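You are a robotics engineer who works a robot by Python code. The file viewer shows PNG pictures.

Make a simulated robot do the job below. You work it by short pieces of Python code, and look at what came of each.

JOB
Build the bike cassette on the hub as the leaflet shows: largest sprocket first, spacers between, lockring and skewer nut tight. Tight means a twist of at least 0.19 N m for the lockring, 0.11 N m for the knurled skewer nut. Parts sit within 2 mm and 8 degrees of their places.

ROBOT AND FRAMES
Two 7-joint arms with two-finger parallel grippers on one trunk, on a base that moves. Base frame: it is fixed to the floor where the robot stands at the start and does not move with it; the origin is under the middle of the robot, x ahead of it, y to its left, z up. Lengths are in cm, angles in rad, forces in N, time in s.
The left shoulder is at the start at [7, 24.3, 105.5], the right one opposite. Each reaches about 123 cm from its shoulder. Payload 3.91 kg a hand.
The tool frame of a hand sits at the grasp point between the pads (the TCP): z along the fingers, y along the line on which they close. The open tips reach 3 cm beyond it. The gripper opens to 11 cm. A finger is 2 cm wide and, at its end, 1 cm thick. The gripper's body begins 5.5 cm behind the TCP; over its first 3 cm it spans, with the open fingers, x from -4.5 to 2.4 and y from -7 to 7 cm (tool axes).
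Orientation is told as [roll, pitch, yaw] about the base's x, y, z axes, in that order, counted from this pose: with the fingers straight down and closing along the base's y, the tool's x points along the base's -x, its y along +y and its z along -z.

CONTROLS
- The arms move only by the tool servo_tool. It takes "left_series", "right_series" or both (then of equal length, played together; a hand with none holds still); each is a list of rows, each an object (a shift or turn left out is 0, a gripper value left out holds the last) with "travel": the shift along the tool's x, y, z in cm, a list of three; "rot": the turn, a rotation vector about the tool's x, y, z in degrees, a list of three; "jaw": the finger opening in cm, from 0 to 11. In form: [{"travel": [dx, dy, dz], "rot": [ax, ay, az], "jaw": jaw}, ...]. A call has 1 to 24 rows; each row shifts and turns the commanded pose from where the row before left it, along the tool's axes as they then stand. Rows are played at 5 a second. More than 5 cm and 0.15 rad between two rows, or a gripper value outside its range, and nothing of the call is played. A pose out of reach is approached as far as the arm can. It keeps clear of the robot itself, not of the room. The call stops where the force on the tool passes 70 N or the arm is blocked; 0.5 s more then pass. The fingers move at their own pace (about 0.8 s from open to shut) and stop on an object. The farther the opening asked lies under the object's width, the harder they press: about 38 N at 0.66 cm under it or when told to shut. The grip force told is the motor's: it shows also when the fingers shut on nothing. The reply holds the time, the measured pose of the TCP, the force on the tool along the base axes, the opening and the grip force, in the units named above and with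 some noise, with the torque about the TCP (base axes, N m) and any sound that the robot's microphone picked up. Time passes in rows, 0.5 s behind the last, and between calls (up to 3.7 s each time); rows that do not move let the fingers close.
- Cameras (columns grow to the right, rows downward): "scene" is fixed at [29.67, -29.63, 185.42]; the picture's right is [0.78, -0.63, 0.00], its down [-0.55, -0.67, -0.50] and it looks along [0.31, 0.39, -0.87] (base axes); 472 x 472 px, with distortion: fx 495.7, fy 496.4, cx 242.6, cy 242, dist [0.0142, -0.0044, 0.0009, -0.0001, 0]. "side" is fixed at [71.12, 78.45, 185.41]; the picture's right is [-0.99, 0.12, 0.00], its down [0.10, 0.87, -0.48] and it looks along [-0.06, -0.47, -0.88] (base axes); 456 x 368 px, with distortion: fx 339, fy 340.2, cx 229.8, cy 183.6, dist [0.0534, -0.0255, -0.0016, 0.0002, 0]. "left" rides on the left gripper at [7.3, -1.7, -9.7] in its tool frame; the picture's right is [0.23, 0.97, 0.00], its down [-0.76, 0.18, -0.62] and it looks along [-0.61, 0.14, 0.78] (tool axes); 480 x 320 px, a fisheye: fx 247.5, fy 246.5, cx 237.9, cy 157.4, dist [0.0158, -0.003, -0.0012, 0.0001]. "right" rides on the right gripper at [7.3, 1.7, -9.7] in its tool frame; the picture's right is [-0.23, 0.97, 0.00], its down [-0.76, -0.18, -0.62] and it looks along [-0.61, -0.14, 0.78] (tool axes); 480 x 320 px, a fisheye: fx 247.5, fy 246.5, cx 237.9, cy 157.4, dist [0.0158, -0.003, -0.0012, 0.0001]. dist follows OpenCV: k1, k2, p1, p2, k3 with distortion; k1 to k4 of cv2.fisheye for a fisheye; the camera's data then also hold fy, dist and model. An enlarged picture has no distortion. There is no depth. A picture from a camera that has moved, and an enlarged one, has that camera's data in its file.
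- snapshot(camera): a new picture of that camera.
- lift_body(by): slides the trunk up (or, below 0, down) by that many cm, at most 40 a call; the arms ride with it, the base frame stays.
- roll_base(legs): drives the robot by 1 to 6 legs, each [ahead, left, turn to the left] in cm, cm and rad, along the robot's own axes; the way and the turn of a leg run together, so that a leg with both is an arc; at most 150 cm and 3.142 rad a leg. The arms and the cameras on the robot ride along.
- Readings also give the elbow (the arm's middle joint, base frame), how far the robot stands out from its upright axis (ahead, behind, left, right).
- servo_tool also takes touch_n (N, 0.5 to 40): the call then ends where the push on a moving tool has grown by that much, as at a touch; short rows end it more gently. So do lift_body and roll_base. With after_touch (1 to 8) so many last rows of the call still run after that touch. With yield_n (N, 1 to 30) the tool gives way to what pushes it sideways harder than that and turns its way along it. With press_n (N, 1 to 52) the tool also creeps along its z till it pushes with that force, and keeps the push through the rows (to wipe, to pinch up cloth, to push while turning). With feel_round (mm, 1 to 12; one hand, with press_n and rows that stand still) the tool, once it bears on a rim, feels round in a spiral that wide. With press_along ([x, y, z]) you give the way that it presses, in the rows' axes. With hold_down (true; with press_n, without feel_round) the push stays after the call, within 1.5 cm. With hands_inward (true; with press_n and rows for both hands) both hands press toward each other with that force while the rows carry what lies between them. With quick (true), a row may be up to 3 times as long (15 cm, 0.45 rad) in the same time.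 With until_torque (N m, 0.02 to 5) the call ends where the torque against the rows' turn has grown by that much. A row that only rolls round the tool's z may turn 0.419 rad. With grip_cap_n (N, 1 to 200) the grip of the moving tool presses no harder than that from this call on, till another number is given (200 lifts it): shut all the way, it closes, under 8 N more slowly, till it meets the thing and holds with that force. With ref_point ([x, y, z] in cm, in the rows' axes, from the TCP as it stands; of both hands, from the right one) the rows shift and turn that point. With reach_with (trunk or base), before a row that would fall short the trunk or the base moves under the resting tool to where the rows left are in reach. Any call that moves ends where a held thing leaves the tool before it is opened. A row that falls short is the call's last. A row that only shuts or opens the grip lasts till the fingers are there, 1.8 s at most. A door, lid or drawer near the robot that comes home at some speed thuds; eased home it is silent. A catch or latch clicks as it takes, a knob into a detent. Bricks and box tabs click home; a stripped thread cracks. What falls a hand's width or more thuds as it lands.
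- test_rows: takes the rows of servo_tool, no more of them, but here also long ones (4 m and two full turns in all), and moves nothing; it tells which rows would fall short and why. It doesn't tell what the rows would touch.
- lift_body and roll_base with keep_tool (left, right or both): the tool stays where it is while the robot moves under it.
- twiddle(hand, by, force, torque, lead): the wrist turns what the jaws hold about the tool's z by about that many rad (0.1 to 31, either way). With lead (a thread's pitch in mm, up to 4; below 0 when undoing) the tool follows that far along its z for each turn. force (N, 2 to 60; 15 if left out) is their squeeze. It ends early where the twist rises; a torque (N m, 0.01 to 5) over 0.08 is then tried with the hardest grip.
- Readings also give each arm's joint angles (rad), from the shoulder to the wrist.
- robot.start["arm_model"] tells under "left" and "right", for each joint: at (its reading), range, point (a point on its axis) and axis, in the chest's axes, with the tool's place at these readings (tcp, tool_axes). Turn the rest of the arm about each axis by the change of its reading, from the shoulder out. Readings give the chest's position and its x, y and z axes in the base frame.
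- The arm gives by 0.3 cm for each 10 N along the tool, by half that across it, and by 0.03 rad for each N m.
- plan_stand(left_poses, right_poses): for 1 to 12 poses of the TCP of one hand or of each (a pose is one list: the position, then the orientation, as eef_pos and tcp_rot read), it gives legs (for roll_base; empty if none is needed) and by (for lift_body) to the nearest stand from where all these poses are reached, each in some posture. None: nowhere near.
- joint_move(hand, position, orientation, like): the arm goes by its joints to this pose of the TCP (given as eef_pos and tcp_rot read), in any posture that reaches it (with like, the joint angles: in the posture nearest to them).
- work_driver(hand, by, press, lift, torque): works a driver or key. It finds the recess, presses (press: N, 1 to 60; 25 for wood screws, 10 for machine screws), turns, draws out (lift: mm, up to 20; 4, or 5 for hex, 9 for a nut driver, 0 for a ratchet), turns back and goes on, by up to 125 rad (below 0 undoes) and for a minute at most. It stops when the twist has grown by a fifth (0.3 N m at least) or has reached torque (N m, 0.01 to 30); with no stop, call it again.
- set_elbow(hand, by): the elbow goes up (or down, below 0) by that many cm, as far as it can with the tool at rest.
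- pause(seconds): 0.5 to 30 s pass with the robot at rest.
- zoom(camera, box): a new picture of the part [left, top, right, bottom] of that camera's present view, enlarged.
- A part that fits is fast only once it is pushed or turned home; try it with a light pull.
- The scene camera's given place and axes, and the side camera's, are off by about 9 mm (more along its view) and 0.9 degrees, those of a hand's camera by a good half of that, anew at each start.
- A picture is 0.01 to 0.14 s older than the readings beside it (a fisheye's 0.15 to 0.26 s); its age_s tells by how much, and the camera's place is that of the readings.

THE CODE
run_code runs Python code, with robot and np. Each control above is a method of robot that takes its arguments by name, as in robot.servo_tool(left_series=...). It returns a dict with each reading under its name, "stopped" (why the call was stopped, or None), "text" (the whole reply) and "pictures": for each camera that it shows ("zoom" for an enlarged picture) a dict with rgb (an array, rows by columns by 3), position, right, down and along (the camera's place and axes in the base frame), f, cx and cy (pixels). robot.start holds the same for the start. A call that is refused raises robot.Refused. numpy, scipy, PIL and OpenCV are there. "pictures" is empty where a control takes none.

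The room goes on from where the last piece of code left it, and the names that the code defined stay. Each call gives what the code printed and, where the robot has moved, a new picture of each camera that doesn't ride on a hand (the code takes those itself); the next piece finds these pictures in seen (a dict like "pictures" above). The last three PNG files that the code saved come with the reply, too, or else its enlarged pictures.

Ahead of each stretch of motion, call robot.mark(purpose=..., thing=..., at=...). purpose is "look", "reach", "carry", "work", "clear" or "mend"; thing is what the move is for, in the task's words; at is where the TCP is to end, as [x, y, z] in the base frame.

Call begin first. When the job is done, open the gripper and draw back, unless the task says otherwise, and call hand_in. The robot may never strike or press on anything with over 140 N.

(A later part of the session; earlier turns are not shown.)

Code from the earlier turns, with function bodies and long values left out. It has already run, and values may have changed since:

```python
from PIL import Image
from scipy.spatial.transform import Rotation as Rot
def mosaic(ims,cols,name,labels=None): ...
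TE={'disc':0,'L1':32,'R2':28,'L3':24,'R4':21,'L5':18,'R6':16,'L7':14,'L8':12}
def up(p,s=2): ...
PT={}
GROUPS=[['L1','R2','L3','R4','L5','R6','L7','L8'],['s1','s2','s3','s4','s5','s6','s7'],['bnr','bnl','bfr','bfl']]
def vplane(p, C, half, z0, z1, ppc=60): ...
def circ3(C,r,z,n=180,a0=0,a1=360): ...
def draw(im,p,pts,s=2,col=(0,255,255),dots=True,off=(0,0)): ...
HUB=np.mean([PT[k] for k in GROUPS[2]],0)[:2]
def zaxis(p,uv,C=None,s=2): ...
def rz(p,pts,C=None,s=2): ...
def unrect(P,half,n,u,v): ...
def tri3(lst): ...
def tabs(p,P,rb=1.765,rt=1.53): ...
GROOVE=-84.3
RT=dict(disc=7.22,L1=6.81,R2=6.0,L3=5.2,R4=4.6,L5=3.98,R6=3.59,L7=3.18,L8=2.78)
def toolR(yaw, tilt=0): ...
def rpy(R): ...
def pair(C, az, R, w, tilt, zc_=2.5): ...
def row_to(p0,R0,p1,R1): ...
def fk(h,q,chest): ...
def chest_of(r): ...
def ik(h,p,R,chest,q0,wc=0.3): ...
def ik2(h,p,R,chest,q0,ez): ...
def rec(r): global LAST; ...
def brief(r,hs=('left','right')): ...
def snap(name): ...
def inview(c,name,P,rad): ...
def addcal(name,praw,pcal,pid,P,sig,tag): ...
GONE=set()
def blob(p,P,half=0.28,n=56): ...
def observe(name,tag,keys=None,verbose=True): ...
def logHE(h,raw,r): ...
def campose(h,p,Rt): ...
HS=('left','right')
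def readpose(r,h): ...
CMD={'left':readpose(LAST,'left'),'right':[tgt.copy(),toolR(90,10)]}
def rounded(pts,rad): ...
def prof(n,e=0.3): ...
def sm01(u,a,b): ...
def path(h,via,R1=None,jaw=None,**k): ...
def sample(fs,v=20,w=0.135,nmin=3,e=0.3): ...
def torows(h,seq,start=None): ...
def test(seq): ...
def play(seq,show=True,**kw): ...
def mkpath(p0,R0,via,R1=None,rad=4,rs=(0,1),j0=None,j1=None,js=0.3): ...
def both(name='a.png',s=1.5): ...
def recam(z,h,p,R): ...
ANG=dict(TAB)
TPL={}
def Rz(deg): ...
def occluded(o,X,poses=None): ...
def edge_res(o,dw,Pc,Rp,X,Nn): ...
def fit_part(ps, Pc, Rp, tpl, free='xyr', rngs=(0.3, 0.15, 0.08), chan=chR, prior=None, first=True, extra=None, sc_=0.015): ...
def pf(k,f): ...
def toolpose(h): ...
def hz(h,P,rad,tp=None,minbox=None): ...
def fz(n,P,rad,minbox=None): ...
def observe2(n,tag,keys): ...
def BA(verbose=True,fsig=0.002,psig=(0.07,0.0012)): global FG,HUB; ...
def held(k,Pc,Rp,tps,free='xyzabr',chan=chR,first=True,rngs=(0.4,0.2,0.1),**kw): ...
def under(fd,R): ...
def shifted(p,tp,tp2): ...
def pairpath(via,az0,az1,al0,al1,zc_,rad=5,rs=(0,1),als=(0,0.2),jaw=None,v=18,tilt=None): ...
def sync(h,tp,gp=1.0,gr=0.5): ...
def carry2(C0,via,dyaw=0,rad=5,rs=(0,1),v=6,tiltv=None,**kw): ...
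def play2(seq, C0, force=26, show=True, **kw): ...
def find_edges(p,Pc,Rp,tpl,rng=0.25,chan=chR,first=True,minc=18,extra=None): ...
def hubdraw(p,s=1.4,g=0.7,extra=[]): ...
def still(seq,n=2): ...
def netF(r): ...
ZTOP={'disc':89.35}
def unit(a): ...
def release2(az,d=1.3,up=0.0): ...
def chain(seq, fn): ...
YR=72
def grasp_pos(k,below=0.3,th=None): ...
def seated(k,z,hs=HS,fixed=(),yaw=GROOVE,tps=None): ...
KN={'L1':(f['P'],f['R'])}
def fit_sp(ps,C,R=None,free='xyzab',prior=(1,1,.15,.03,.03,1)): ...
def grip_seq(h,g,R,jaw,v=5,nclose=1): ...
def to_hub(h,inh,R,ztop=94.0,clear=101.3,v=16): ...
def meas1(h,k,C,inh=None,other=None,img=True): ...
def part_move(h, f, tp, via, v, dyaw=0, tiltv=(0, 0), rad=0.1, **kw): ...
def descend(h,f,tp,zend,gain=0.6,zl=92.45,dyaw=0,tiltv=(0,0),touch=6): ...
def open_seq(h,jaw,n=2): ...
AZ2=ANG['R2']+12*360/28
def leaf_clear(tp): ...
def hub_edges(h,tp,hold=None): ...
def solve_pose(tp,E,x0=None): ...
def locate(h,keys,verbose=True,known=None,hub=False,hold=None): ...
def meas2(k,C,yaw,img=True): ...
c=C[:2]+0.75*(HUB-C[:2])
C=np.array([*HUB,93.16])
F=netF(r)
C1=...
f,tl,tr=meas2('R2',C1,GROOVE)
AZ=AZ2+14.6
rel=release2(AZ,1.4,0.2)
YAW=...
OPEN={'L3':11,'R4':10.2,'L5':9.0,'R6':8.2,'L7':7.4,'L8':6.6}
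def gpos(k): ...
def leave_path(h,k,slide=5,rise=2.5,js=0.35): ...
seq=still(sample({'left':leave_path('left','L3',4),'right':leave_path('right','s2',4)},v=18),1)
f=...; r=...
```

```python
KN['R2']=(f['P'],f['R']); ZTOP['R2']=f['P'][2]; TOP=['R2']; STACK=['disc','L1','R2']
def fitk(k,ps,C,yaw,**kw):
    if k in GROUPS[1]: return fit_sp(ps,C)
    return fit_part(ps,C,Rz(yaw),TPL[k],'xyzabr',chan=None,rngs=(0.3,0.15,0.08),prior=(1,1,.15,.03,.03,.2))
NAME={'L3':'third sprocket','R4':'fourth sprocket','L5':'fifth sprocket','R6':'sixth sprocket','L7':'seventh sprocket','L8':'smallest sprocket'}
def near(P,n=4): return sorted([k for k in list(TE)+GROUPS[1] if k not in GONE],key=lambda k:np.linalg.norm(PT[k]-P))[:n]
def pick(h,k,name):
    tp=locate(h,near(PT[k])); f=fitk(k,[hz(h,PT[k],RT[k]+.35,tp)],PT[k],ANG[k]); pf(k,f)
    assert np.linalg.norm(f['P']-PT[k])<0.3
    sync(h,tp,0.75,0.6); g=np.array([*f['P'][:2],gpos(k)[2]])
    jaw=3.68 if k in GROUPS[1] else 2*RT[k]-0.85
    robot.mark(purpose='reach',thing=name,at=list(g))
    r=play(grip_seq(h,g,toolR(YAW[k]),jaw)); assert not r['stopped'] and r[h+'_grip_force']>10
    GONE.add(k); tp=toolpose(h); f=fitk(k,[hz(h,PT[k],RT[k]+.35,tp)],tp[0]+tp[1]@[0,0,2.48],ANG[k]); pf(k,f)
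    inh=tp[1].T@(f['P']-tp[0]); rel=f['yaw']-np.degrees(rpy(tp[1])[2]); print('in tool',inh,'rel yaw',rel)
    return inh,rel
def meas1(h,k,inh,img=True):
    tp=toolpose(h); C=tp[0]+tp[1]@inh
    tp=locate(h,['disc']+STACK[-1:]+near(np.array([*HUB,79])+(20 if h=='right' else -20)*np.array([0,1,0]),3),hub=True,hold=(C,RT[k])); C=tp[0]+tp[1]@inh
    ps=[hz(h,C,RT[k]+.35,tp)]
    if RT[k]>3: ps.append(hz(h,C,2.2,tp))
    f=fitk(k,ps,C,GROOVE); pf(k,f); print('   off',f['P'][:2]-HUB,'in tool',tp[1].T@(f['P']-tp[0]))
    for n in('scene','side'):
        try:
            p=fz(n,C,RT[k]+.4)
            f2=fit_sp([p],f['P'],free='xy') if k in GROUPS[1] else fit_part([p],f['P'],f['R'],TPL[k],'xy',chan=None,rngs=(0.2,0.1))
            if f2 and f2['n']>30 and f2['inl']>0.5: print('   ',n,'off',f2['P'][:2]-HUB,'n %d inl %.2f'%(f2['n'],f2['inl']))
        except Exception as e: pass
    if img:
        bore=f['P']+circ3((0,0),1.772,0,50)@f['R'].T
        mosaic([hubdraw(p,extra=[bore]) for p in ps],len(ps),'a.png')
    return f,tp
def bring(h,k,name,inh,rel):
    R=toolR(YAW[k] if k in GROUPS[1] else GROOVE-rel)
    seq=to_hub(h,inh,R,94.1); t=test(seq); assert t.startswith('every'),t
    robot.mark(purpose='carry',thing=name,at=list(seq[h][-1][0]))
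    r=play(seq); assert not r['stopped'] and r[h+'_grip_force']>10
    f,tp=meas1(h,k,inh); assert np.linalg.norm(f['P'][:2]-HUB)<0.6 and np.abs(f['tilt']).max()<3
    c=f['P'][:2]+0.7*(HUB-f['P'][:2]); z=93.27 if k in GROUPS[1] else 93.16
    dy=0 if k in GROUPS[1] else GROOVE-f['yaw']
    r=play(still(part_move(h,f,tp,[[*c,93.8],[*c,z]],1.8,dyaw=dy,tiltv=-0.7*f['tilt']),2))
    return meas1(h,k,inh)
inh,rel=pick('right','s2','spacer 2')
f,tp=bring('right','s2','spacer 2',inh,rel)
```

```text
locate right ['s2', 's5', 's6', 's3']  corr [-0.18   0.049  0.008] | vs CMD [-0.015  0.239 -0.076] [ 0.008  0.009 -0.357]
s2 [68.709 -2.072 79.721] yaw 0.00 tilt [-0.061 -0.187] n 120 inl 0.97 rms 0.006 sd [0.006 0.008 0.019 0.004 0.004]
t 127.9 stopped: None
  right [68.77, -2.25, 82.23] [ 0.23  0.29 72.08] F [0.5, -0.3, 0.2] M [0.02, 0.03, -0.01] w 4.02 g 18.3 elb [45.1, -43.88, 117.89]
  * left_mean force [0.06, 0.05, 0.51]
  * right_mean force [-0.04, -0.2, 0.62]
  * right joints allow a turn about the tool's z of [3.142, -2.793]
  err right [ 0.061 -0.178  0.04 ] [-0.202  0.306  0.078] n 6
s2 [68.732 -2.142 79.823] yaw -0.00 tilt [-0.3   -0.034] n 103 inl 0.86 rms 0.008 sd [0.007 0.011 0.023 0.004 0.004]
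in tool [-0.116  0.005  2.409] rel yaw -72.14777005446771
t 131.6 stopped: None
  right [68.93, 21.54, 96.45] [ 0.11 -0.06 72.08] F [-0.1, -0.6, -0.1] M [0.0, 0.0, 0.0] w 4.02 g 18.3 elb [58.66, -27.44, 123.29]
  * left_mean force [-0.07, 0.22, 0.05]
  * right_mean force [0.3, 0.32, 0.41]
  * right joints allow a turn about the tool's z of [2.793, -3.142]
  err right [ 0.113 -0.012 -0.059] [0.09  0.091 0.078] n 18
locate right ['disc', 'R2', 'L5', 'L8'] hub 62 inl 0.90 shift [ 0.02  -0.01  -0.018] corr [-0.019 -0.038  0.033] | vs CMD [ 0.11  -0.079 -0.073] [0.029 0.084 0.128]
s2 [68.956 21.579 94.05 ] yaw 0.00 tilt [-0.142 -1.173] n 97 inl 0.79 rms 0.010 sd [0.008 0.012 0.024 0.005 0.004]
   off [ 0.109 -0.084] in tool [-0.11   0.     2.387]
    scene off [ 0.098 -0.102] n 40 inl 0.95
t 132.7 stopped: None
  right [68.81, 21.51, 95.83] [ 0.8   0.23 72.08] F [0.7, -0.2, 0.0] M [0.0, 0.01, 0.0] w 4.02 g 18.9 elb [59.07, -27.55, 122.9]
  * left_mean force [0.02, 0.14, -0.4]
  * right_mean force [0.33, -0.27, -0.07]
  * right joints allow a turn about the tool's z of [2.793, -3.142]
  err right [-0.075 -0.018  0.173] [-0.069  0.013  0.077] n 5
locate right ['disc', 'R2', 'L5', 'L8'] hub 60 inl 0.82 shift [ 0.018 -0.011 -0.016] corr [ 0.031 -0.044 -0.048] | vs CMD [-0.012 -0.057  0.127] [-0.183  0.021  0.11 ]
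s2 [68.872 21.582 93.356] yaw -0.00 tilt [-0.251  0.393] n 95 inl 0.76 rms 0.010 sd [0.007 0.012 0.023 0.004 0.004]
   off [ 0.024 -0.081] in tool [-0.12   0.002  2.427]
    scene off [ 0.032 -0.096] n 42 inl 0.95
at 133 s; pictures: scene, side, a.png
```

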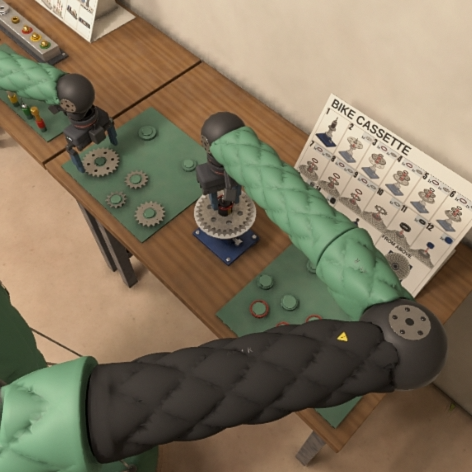

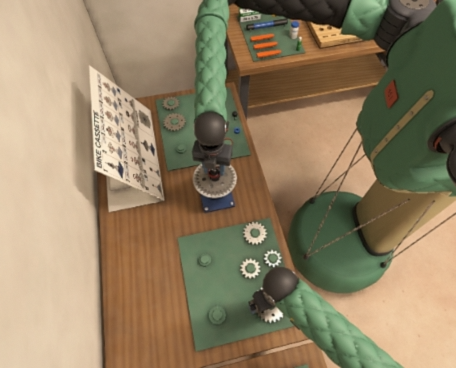

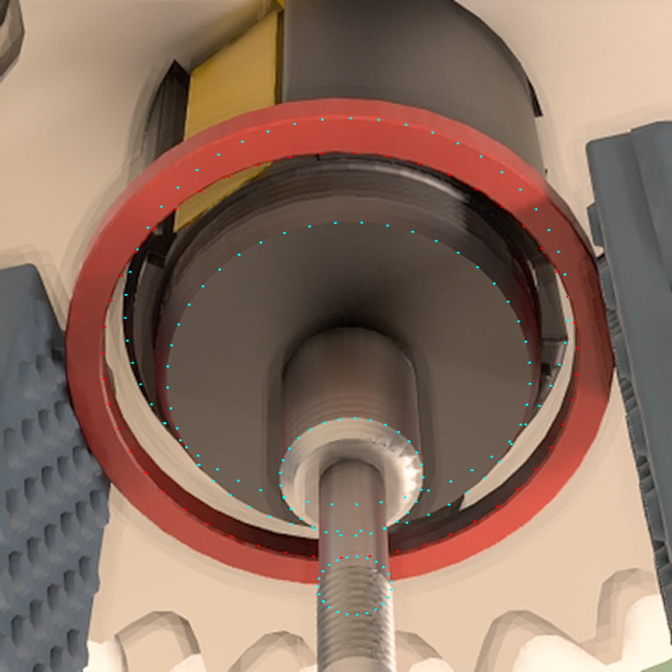

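```python
BIAS={'right':np.array([0,0.04]),'left':np.array([0,0.])}
def handtilt(tp): z=-tp[1][:,2]; return np.degrees([-z[1],z[0]])
def descend(h,f,tp,zend,gain=0.8,zl=92.45,dyaw=0,tiltv=(0,0),touch=6):
    C=f['P']; c=C[:2]+gain*(HUB-C[:2])+BIAS[h]; sync(h,tp,1,0); p,R=CMD[h]
    Q=Rz(dyaw)@Rot.from_rotvec(np.radians([*tiltv,0])).as_matrix()
    zs=[C[2]-0.05,C[2]-0.13]
    while zs[-1]>zend+1e-6: zs.append(max(zend,zs[-1]-(0.2 if zs[-1]>zl else 0.48)))
    return play({h:[(np.array([*c,z])+Q@(p-C),Q@R,None) for z in zs]},touch_n=touch)
def setdown(h,k,name,f,tp,inh,nxt):
    top=ZTOP[STACK[-1]]; sp=k in GROUPS[1]; seat=top+(0.285 if sp else 0.46); zend=max(top+0.08+3-inh[2],seat+0.02)
    robot.mark(purpose='carry',thing=name,at=[*HUB,zend+inh[2]])
    r=descend(h,f,tp,zend,dyaw=0 if sp else 0.7*(GROOVE-f['yaw']),tiltv=-0.6*handtilt(tp))
    F=np.array(r[h+'_wrist_force']); z=r[h+'_eef_pos'][2]-inh[2]; print('part top about %.2f, wanted %.2f, seat %.2f'%(z,zend,seat))
    if z>zend+0.3 or F[2]>6: print('HELD UP'); return None
    return letgo(h,k,name,seat,nxt)
def letgo(h,k,name,seat,nxt):
    sp=k in GROUPS[1]
    robot.mark(purpose='clear',thing=name,at=list(CMD[h][0]))
    w=LAST[h+'_width']; jw=min(11,w+0.9)
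    if nxt in OPEN and w+0.7<OPEN[nxt]<w+1.6: jw=OPEN[nxt]
    r=play(open_seq(h,jw,1)); C=np.array([*HUB,seat])
    tp=locate(h,['disc']+STACK[-1:]+near(np.array([*HUB,79])+(20 if h=='right' else -20)*np.array([0,1,0]),2),hold=(C,RT[k]))
    f=fitk(k,[hz(h,C,RT[k]+.35,tp)],C,GROOVE); pf('seated '+k,f); sync(h,tp,0.8,0.6)
    if abs(f['P'][2]-seat)>0.13 or np.abs(f['tilt']).max()>2: print('NOT SEATED?'); Image.fromarray(up(hz(h,C,RT[k]+1,tp))).save('a.png'); return None
    if nxt:
        seq=still(sample({h:leave_path(h,nxt,max(4,RT[k]+1))},v=18),1); t=test(seq); assert t.startswith('every'),t
        robot.mark(purpose='reach',thing=NAME.get(nxt,'next spacer'),at=list(gpos(nxt)))
        r=play(seq); assert not r['stopped']
    ps=[fz(n,C,RT[k]+.5) for n in('scene','side')]
    f2=fit_sp(ps,f['P'],free='xyz') if sp else fit_part(ps,f['P'],f['R'],TPL[k],'xyzabr',chan=None,rngs=(0.2,0.1)); pf('fixed cameras',f2)
    mosaic([up(fz(n,C,6),1.3) for n in('scene','side')],2,'a.png')
    if not sp:
        ff=f2 if f2['inl']>0.6 else f
        KN[k]=(ff['P'],ff['R']); STACK.append(k); ZTOP[k]=seat+0.5*(ff['P'][2]-seat)
    return f
f=setdown('right','s2','spacer 2',f,tp,inh,'s3')
```

```text
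t 135.0 stopped: None
  right [68.93, 21.46, 93.06] [ 0.52  0.06 72.14] F [1.9, -1.2, 1.2] M [-0.05, -0.1, -0.02] w 4.02 g 18.6 elb [59.13, -27.15, 121.46]
  * right joints allow a turn about the tool's z of [2.793, -3.142]
  err right [ 0.098 -0.114 -0.028] [-0.046  0.193  0.135] n 10
part top about 90.65, wanted 90.66, seat 90.28
t 135.8 stopped: None
  right [68.8, 21.58, 93.0] [ 0.34  0.11 72.19] F [-0.1, -0.3, 4.3] M [0.0, -0.01, -0.01] w 5.43 g 0.0 elb [59.08, -27.04, 121.38]
  * left_mean force [0.08, -0.1, -0.19]
  * right_mean force [0.88, -1.5, 2.9]
  * right joints allow a turn about the tool's z of [2.793, -3.142]
  err right [-0.032  0.006 -0.088] [-0.153  0.047  0.192] n 1
locate right ['disc', 'R2', 'L5']  corr [-0.076  0.081  0.044] | vs CMD [-0.147  0.106 -0.024] [-0.161 -0.043  0.086]
seated s2 [68.806 21.61  90.298] yaw -0.04 tilt [-2.394  1.526] n 75 inl 0.77 rms 0.008 sd [0.01  0.015 0.028 0.007 0.008]
NOT SEATED?
at 136 s; pictures: scene, side, a.png
```

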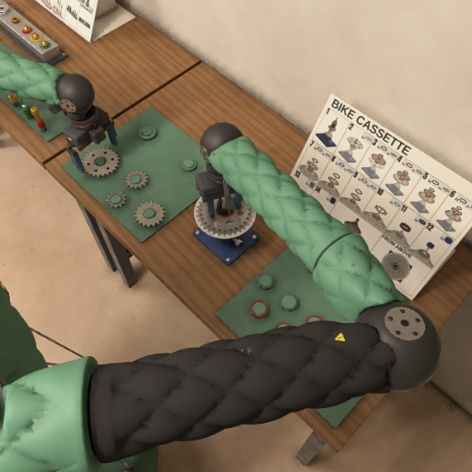

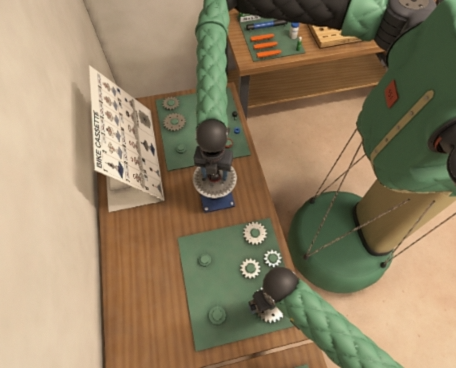

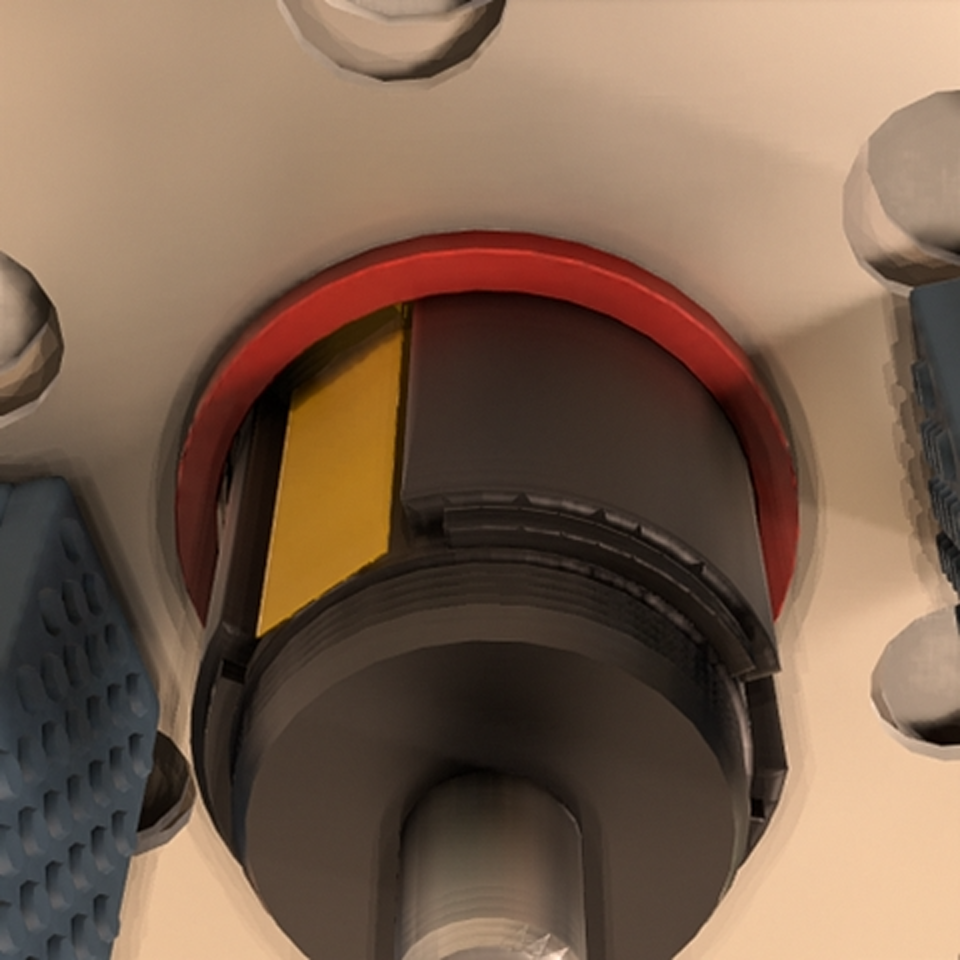

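```python
def leave(h,k,nxt,f,seat):
    sp=k in GROUPS[1]; C=np.array([*HUB,seat])
    if nxt:
        seq=still(sample({h:leave_path(h,nxt,max(4,RT[k]+1))},v=18),1); t=test(seq); assert t.startswith('every'),t
        robot.mark(purpose='reach',thing=NAME.get(nxt,'next spacer'),at=list(gpos(nxt)))
        r=play(seq); assert not r['stopped']
    ps=[fz(n,C,RT[k]+.5) for n in('scene','side')]
    f2=fit_sp(ps,C,free='xyz') if sp else fit_part(ps,f['P'],f['R'],TPL[k],'xyzabr',chan=None,rngs=(0.2,0.1)); pf('fixed cameras '+k,f2)
    if sp:
        k0=STACK[-1]; f3=fit_part([fz(n,KN[k0][0],RT[k0]+.5) for n in('scene','side')],*KN[k0],TPL[k0],'xyzabr',chan=None,rngs=(0.2,0.1)); pf('fixed cameras '+k0,f3)
        if f3['inl']>0.6: KN[k0]=(f3['P'],f3['R'])
    else:
        ff=f2 if f2['inl']>0.6 else f
        KN[k]=(ff['P'],ff['R']); STACK.append(k); ZTOP[k]=seat+0.5*(ff['P'][2]-seat)
    mosaic([up(fz(n,C,6),1.3) for n in('scene','side')],2,'a.png')
    return f2
def letgo(h,k,name,seat,nxt):
    sp=k in GROUPS[1]
    robot.mark(purpose='clear',thing=name,at=list(CMD[h][0]))
    w=LAST[h+'_width']; jw=min(11,w+0.9)
    if nxt in OPEN and w+0.7<OPEN[nxt]<w+1.6: jw=OPEN[nxt]
    r=play(open_seq(h,jw,1)); C=np.array([*HUB,seat])
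    tp=locate(h,['disc']+STACK[-1:]+near(np.array([*HUB,79])+(20 if h=='right' else -20)*np.array([0,1,0]),2),hold=(C,RT[k]))
    f=fit_sp([hz(h,C,2.4,tp)],C,free='xyz') if sp else fitk(k,[hz(h,C,RT[k]+.35,tp)],C,GROOVE); pf('seated '+k,f); sync(h,tp,0.8,0.6)
    if abs(f['P'][2]-seat)>0.13 or np.abs(f['tilt']).max()>2 or f['inl']<0.5: print('NOT SEATED?'); Image.fromarray(up(hz(h,C,RT[k]+1,tp))).save('a.png'); return None
    return leave(h,k,nxt,f,seat)
def setdown(h,k,name,f,tp,inh,nxt):
    top=ZTOP[STACK[-1]]; sp=k in GROUPS[1]; seat=top+(0.285 if sp else 0.46); zend=max(top+0.18+3-inh[2],seat+0.02)
    robot.mark(purpose='carry',thing=name,at=[*HUB,zend+inh[2]])
    r=descend(h,f,tp,zend,dyaw=0 if sp else 0.7*(GROOVE-f['yaw']),tiltv=-0.6*handtilt(tp))
    F=np.array(r[h+'_wrist_force']); z=r[h+'_eef_pos'][2]-inh[2]; print('part top about %.2f, wanted %.2f, seat %.2f'%(z,zend,seat))
    if z>zend+0.3 or F[2]>6: print('HELD UP'); return None
    return letgo(h,k,name,seat,nxt)
def bring(h,k,name,inh,rel):
    sp=k in GROUPS[1]; R=toolR(YAW[k] if sp else GROOVE-rel)
    seq=to_hub(h,inh,R,94.1); t=test(seq); assert t.startswith('every'),t
    robot.mark(purpose='carry',thing=name,at=list(seq[h][-1][0]))
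    r=play(seq); assert not r['stopped'] and r[h+'_grip_force']>10
    f,tp=meas1(h,k,inh); assert np.linalg.norm(f['P'][:2]-HUB)<0.6 and np.abs(f['tilt']).max()<3
    c=f['P'][:2]+0.7*(HUB-f['P'][:2])+BIAS[h]; z=93.27 if sp else 93.16
    dy=0 if sp else GROOVE-f['yaw']
    r=play(still(part_move(h,f,tp,[[*c,93.8],[*c,z]],1.8,dyaw=dy,tiltv=-0.7*(handtilt(tp) if sp else f['tilt'])),2))
    return meas1(h,k,inh)
f=leave('right','s2','s3',None,90.28)
```

```text
t 139.1 stopped: None
  right [69.45, -9.85, 84.45] [ 0.52  0.06 72.14] F [0.7, 0.3, -0.6] M [0.02, -0.04, 0.04] w 5.43 g 0.1 elb [40.31, -47.39, 119.58]
  * right joints allow a turn about the tool's z of [3.316, -2.618]
  err right [-0.009 -0.212 -0.24 ] [0.104 0.508 0.135] n 16
fixed cameras s2 [68.872 21.661 90.264] yaw 0.00 tilt [-0.  0.] n 127 inl 0.91 rms 0.013 sd [0.003 0.003 0.005]
fixed cameras R2 [68.872 21.677 90.002] yaw -83.37 tilt [-0.165  0.022] n 397 inl 0.92 rms 0.012 sd [0.002 0.002 0.003 0.001 0.001 0.   ]
at 139 s; pictures: scene, side, a.png
```

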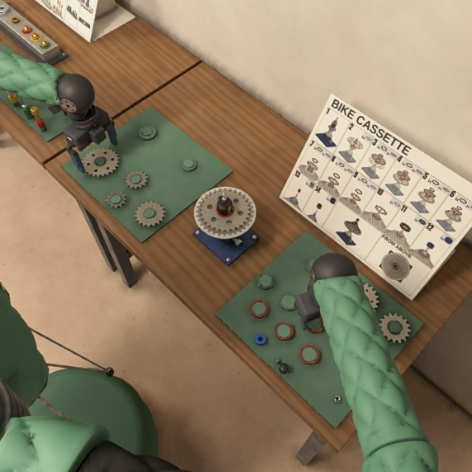

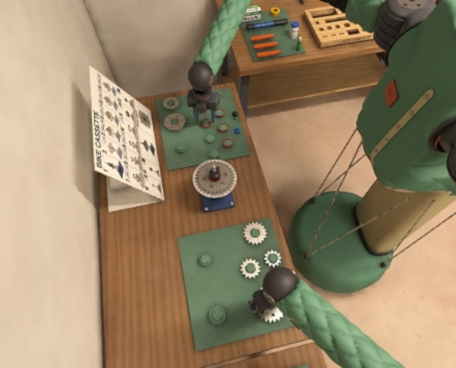

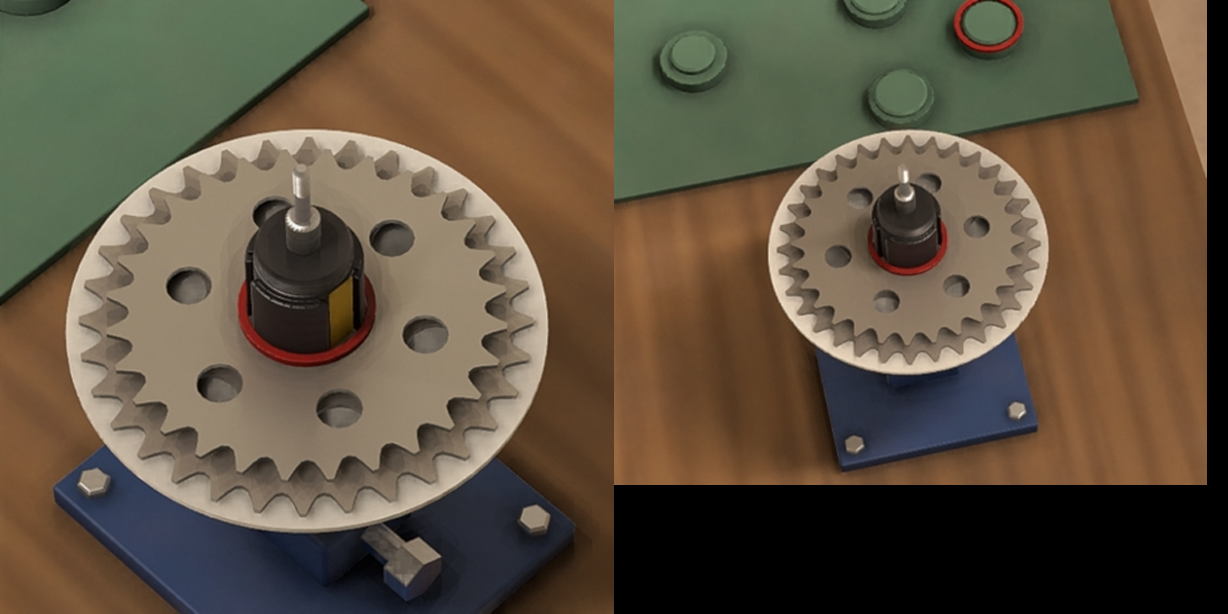

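```python
inh,rel=pick('left','L3',NAME['L3'])
Image.fromarray(up(snap('left'))).save('a.png')
```

```text
locate left ['L3', 'L7', 'L8']  corr [-0.124  0.066 -0.063] | vs CMD [-0.043  0.023 -0.01 ] [-0.369  0.092 -0.233]
L3 [56.853 61.195 79.605] yaw -54.31 tilt [-0.015  0.012] n 160 inl 1.00 rms 0.007 sd [0.003 0.005 0.01  0.002 0.002 0.001]
t 141.0 stopped: None
  left [56.8, 61.19, 82.25] [ -0.06  -0.06 -76.72] F [0.1, -0.5, 0.0] M [0.02, -0.01, 0.01] w 10.1 g 33.1 elb [23.96, 98.19, 113.03]
  * left_mean force [-0.22, -0.52, 0.57]
  * right_mean force [0.46, 0.08, -0.35]
  * left joints allow a turn about the tool's z of [2.618, -3.491]
  err left [-0.053 -0.005  0.11 ] [-0.069  0.043  0.097] n 6
L3 [56.859 61.131 79.66 ] yaw -54.62 tilt [-0.058  0.125] n 157 inl 0.99 rms 0.008 sd [0.003 0.005 0.009 0.001 0.001 0.001]
in tool [-0.031 -0.02   2.548] rel yaw 22.1413800942277
at 141 s; pictures: scene, side, a.png
```

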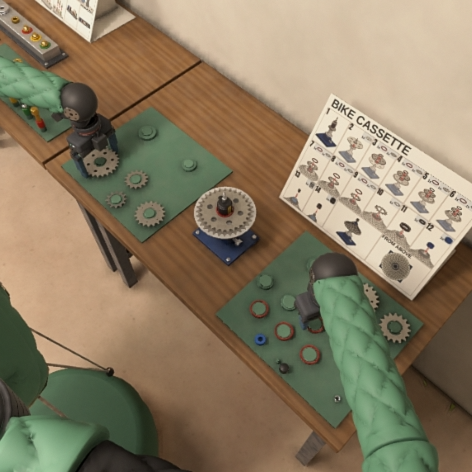

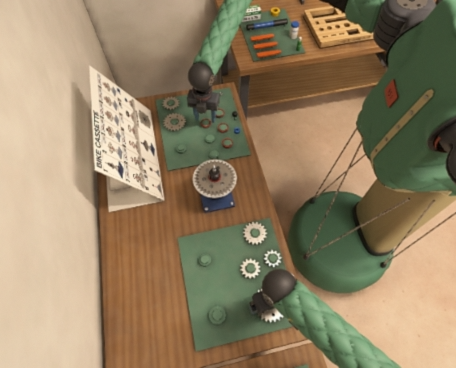

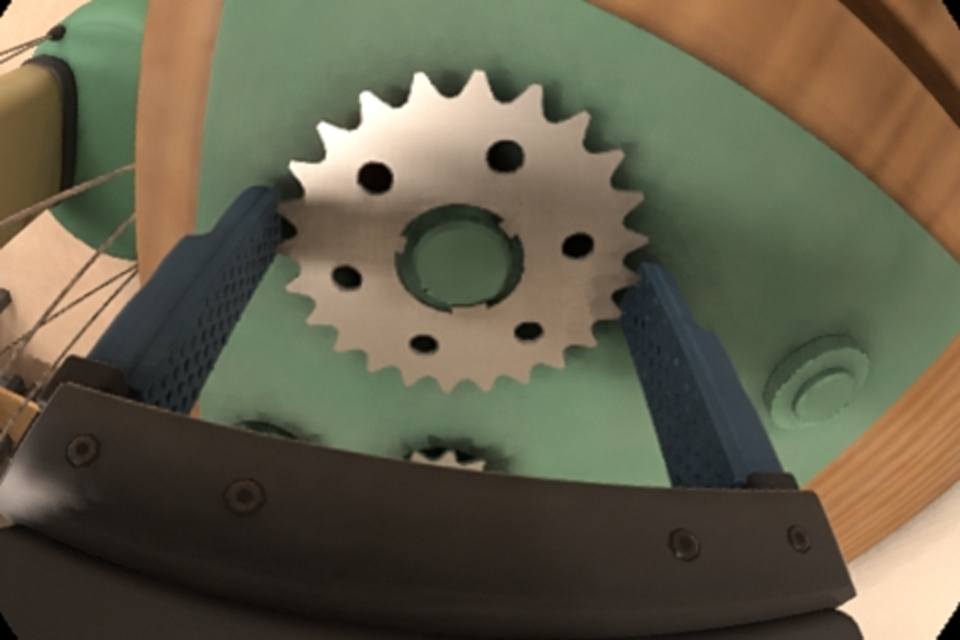

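```python
def to_hub(h,inh,R,ztop=94.0,clear=101.4,v=15):
    p0=CMD[h][0]; end=np.array([*HUB,ztop])-R@inh; d=p0[:2]-HUB; L=np.linalg.norm(d); d/=L
    via=[p0+[0,0,4.5],[*(HUB+d*min(12,L*0.7)),clear],[*end[:2],clear],end]
    return still(sample({h:path(h,via,R,rad=[3,6,3],rs=(0.12,0.8))},v=v),2)
f,tp=bring('left','L3',NAME['L3'],inh,rel)
```

```text
t 147.5 stopped: None
  left [68.88, 21.51, 96.53] [   0.06    0.29 -106.46] F [0.4, 0.1, -0.6] M [0.01, -0.01, -0.01] w 10.1 g 33.6 elb [57.77, 70.55, 110.55]
  * left_mean force [-0.3, 0.14, -1.26]
  * right_mean force [0.01, 0.5, -0.42]
  * left joints allow a turn about the tool's z of [2.618, -3.491]
  err left [ 0.004 -0.178 -0.118] [ 0.259 -0.136 -0.014] n 26
locate left ['disc', 'R2', 's5'] hub 59 inl 0.75 shift [ 0.021 -0.008  0.006] corr [-0.062  0.018 -0.082] | vs CMD [ 0.011 -0.128 -0.117] [ 0.375 -0.092 -0.126]
L3 [68.866 21.547 93.983] yaw -84.44 tilt [ 0.4   -0.039] n 181 inl 0.99 rms 0.011 sd [0.002 0.007 0.012 0.002 0.002 0.001]
   off [ 0.019 -0.117] in tool [-0.036 -0.016  2.548]
    scene off [ 0.022 -0.122] n 70 inl 0.97
t 148.9 stopped: None
  left [68.93, 21.75, 95.8] [   0.      0.   -106.23] F [0.6, 0.9, -0.9] M [0.04, -0.01, 0.0] w 10.1 g 33.4 elb [57.63, 70.69, 110.09]
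  * left_mean force [-0.12, -0.43, -0.68]
  * right_mean force [0.03, -0.32, 0.17]
  * left joints allow a turn about the tool's z of [2.618, -3.491]
  err left [0.054 0.096 0.092] [ 0.28  -0.027  0.076] n 6
locate left ['disc', 'R2', 's5'] hub 69 inl 0.77 shift [ 0.011 -0.004  0.005] corr [-0.124 -0.032 -0.099] | vs CMD [ 0.014  0.036 -0.001] [ 0.344 -0.012  0.003]
L3 [68.862 21.661 93.155] yaw -84.18 tilt [0.095 0.088] n 179 inl 0.98 rms 0.008 sd [0.002 0.007 0.011 0.002 0.002 0.001]
   off [ 0.015 -0.003] in tool [-0.039 -0.016  2.551]
    scene off [0.02  0.022] n 76 inl 0.99
at 149 s; pictures: scene, side, a.png
```

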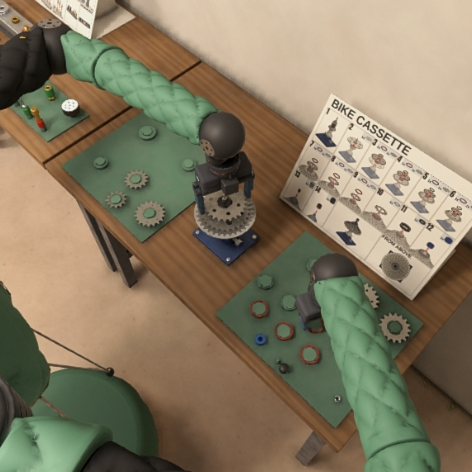

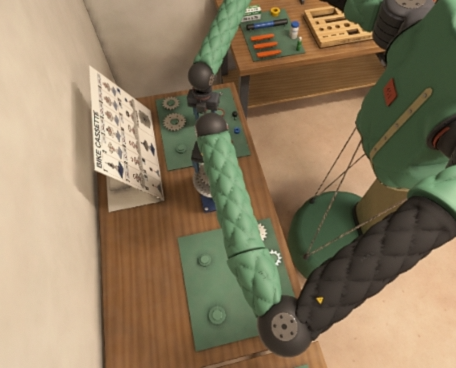

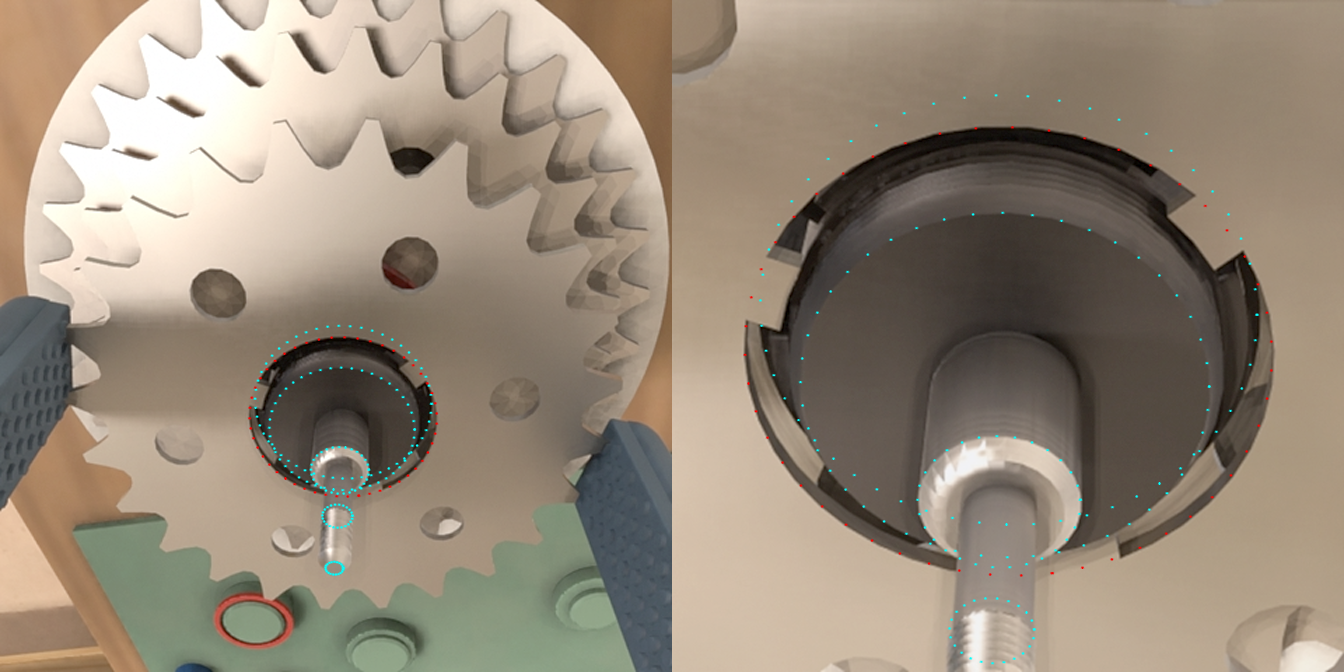

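```python
f=setdown('left','L3',NAME['L3'],f,tp,inh,'L5')
```

```text
t 150.3 stopped: stopped in row 5 (left hand): the force on the tool changed by as much as was asked; the commanded pose now lies on the row's line, as far along as the tool got
  left [68.95, 21.55, 95.54] [   0.      0.   -106.23] F [0.8, -0.6, -0.5] M [-0.03, 0.02, -0.01] w 10.1 g 33.5 elb [57.51, 70.8, 109.84]
  * left joints allow a turn about the tool's z of [2.618, -3.491]
  * stopped in row 5 (left hand) the force on the tool changed by as much as was asked; the commanded pose now lies on the row's line, as far along as the tool got
  err left [0. 0. 0.] [0. 0. 0.] n 9
part top about 92.99, wanted 90.62, seat 90.45
HELD UP
at 150 s; pictures: scene, side
```

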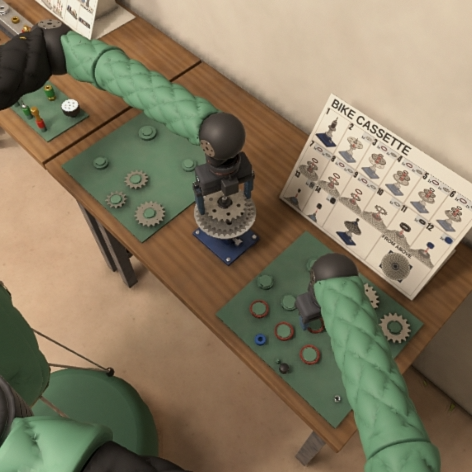

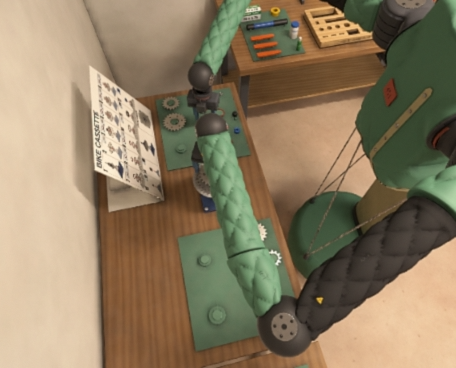

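```python
f,tp=meas1('left','L3',inh)
```

```text
locate left ['disc', 'R2', 's5'] hub 64 inl 0.62 shift [ 0.005  0.    -0.003] corr [-0.085  0.082  0.037] | vs CMD [-0.049  0.145  0.047] [ 0.056  0.048 -0.015]
L3 [68.872 21.665 93.037] yaw -84.12 tilt [0.106 0.122] n 175 inl 0.98 rms 0.009 sd [0.002 0.007 0.012 0.002 0.002 0.001]
   off [0.024 0.002] in tool [-0.038 -0.017  2.55 ]
    scene off [0.019 0.005] n 75 inl 0.99
at 150 s; pictures: a.png
```

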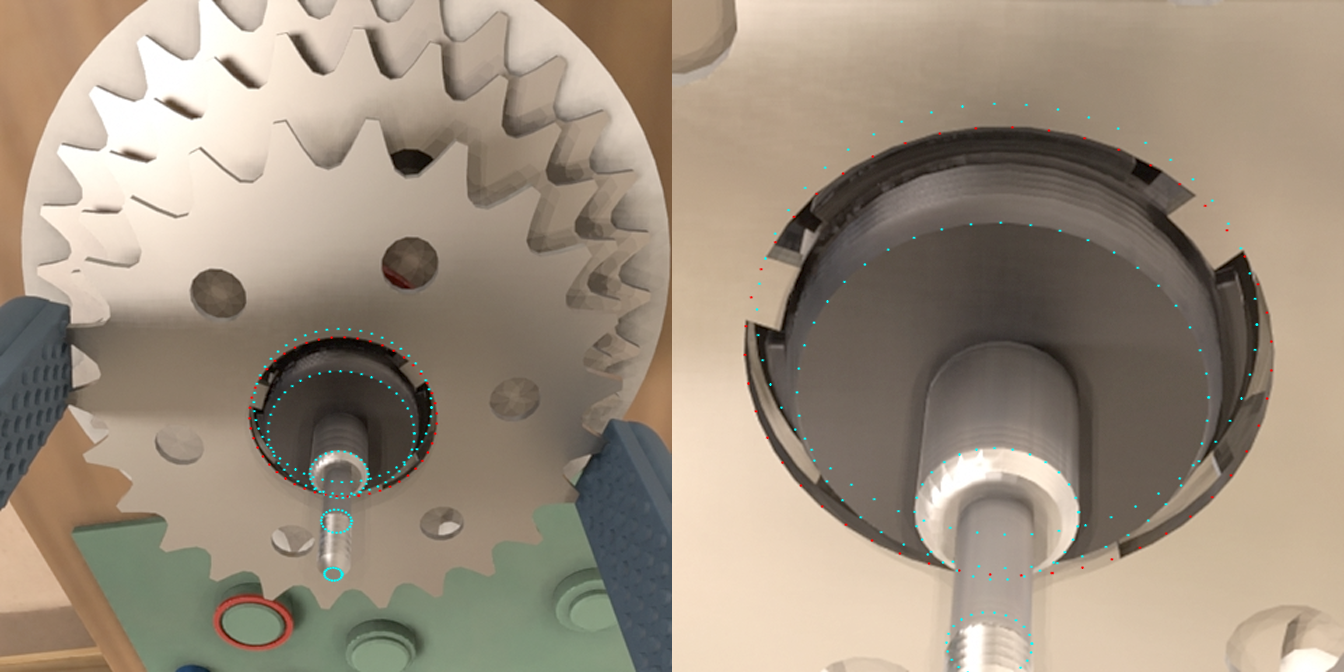

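```python
sync('left',tp,1,0); p,R=CMD['left']
seq={'left':[(p+[-0.025,0,dz],R,None) for dz in(-0.03,-0.1,-0.2,-0.3,-0.3,-0.3)]}
robot.mark(purpose='carry',thing=NAME['L3'],at=[*HUB,93.2])
r=play(seq); f,tp=meas1('left','L3',inh)
```

```text
t 151.6 stopped: None
  left [68.91, 21.69, 95.37] [   0.      0.   -106.23] F [0.4, -0.3, -0.6] M [0.01, 0.05, 0.0] w 10.1 g 34.2 elb [57.46, 70.5, 110.01]
  * left_mean force [0.01, 0.26, -1.15]
  * right_mean force [0.18, 0.01, 0.23]
  * left joints allow a turn about the tool's z of [2.618, -3.491]
  err left [ 0.034 -0.005  0.083] [0. 0. 0.] n 6
locate left ['disc', 'R2', 's5'] hub 70 inl 0.80 shift [ 0.007 -0.003  0.002] corr [-0.084  0.013 -0.046] | vs CMD [0.01  0.009 0.03 ] [ 0.059  0.015 -0.063]
L3 [68.859 21.674 92.765] yaw -84.17 tilt [0.077 0.11 ] n 174 inl 0.95 rms 0.009 sd [0.002 0.007 0.011 0.002 0.002 0.001]
   off [0.011 0.01 ] in tool [-0.038 -0.016  2.553]
    scene off [0.017 0.028] n 77 inl 0.97
at 152 s; pictures: scene, side, a.png
```

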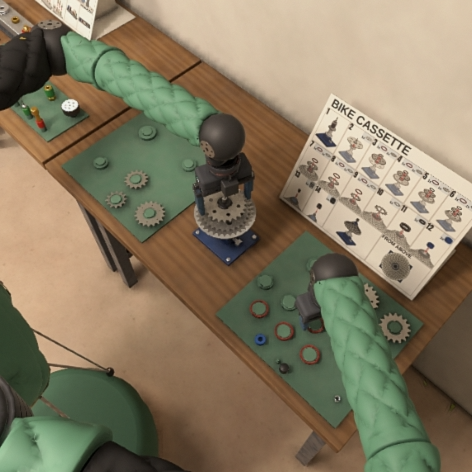

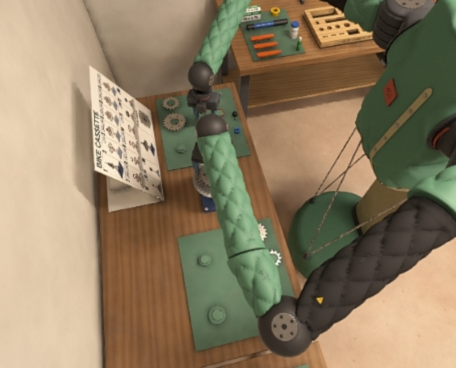

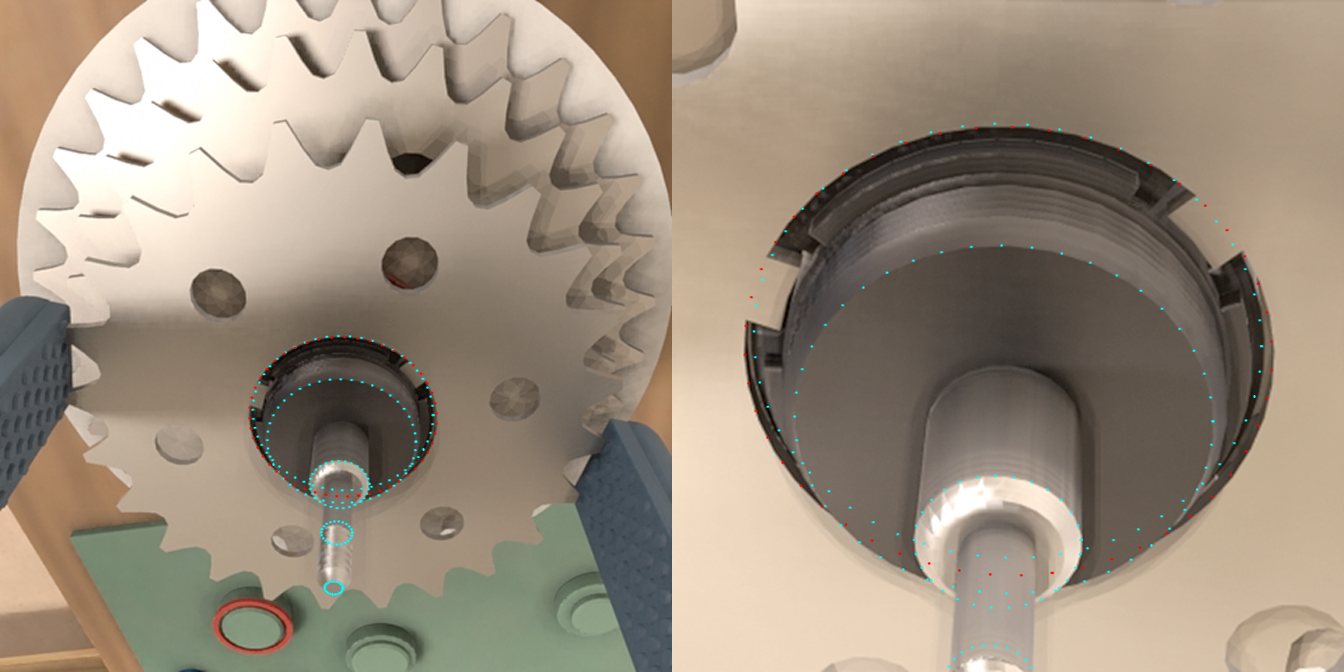

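```python
f=setdown('left','L3',NAME['L3'],f,tp,inh,'L5')
```

```text
t 154.1 stopped: None
  left [68.82, 21.61, 93.25] [   0.11    0.   -106.23] F [0.9, 0.3, 0.3] M [0.01, -0.04, -0.02] w 10.1 g 33.3 elb [57.29, 70.51, 108.97]
  * left joints allow a turn about the tool's z of [2.618, -3.491]
  err left [-0.056 -0.087  0.075] [ 0.004 -0.101  0.092] n 7
part top about 90.70, wanted 90.62, seat 90.45
t 154.7 stopped: None
  left [68.84, 21.57, 93.21] [   0.      0.11 -106.23] F [-0.2, 0.2, 0.4] M [0.02, -0.02, 0.01] w 11.0 g 0.1 elb [57.29, 70.51, 108.97]
  * left_mean force [0.62, 0.32, -0.42]
  * right_mean force [-0.11, -0.04, -0.19]
  * left joints allow a turn about the tool's z of [2.618, -3.491]
  err left [-0.036 -0.127  0.035] [ 0.146 -0.023  0.092] n 1
locate left ['disc', 'R2', 's5']  corr [-0.046  0.023  0.   ] | vs CMD [-0.041 -0.055  0.078] [ 0.229 -0.065  0.057]
seated L3 [68.815 21.618 90.471] yaw -84.15 tilt [-0.176  0.023] n 88 inl 0.97 rms 0.009 sd [0.003 0.006 0.01  0.002 0.002 0.001]
t 157.5 stopped: None
  left [57.5, 38.63, 84.66] [   0.34   -0.29 -109.21] F [0.0, 0.8, -0.7] M [0.0, -0.03, -0.03] w 9.02 g 0.0 elb [42.39, 87.08, 106.85]
  * left joints allow a turn about the tool's z of [2.443, -3.84]
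  err left [-0.097 -0.007  0.02 ] [-0.384 -0.23   0.12 ] n 13
fixed cameras L3 [68.827 21.612 90.459] yaw -84.09 tilt [-0.284  0.026] n 234 inl 0.98 rms 0.011 sd [0.002 0.002 0.003 0.001 0.001 0.   ]
at 157 s; pictures: scene, side, a.png
```

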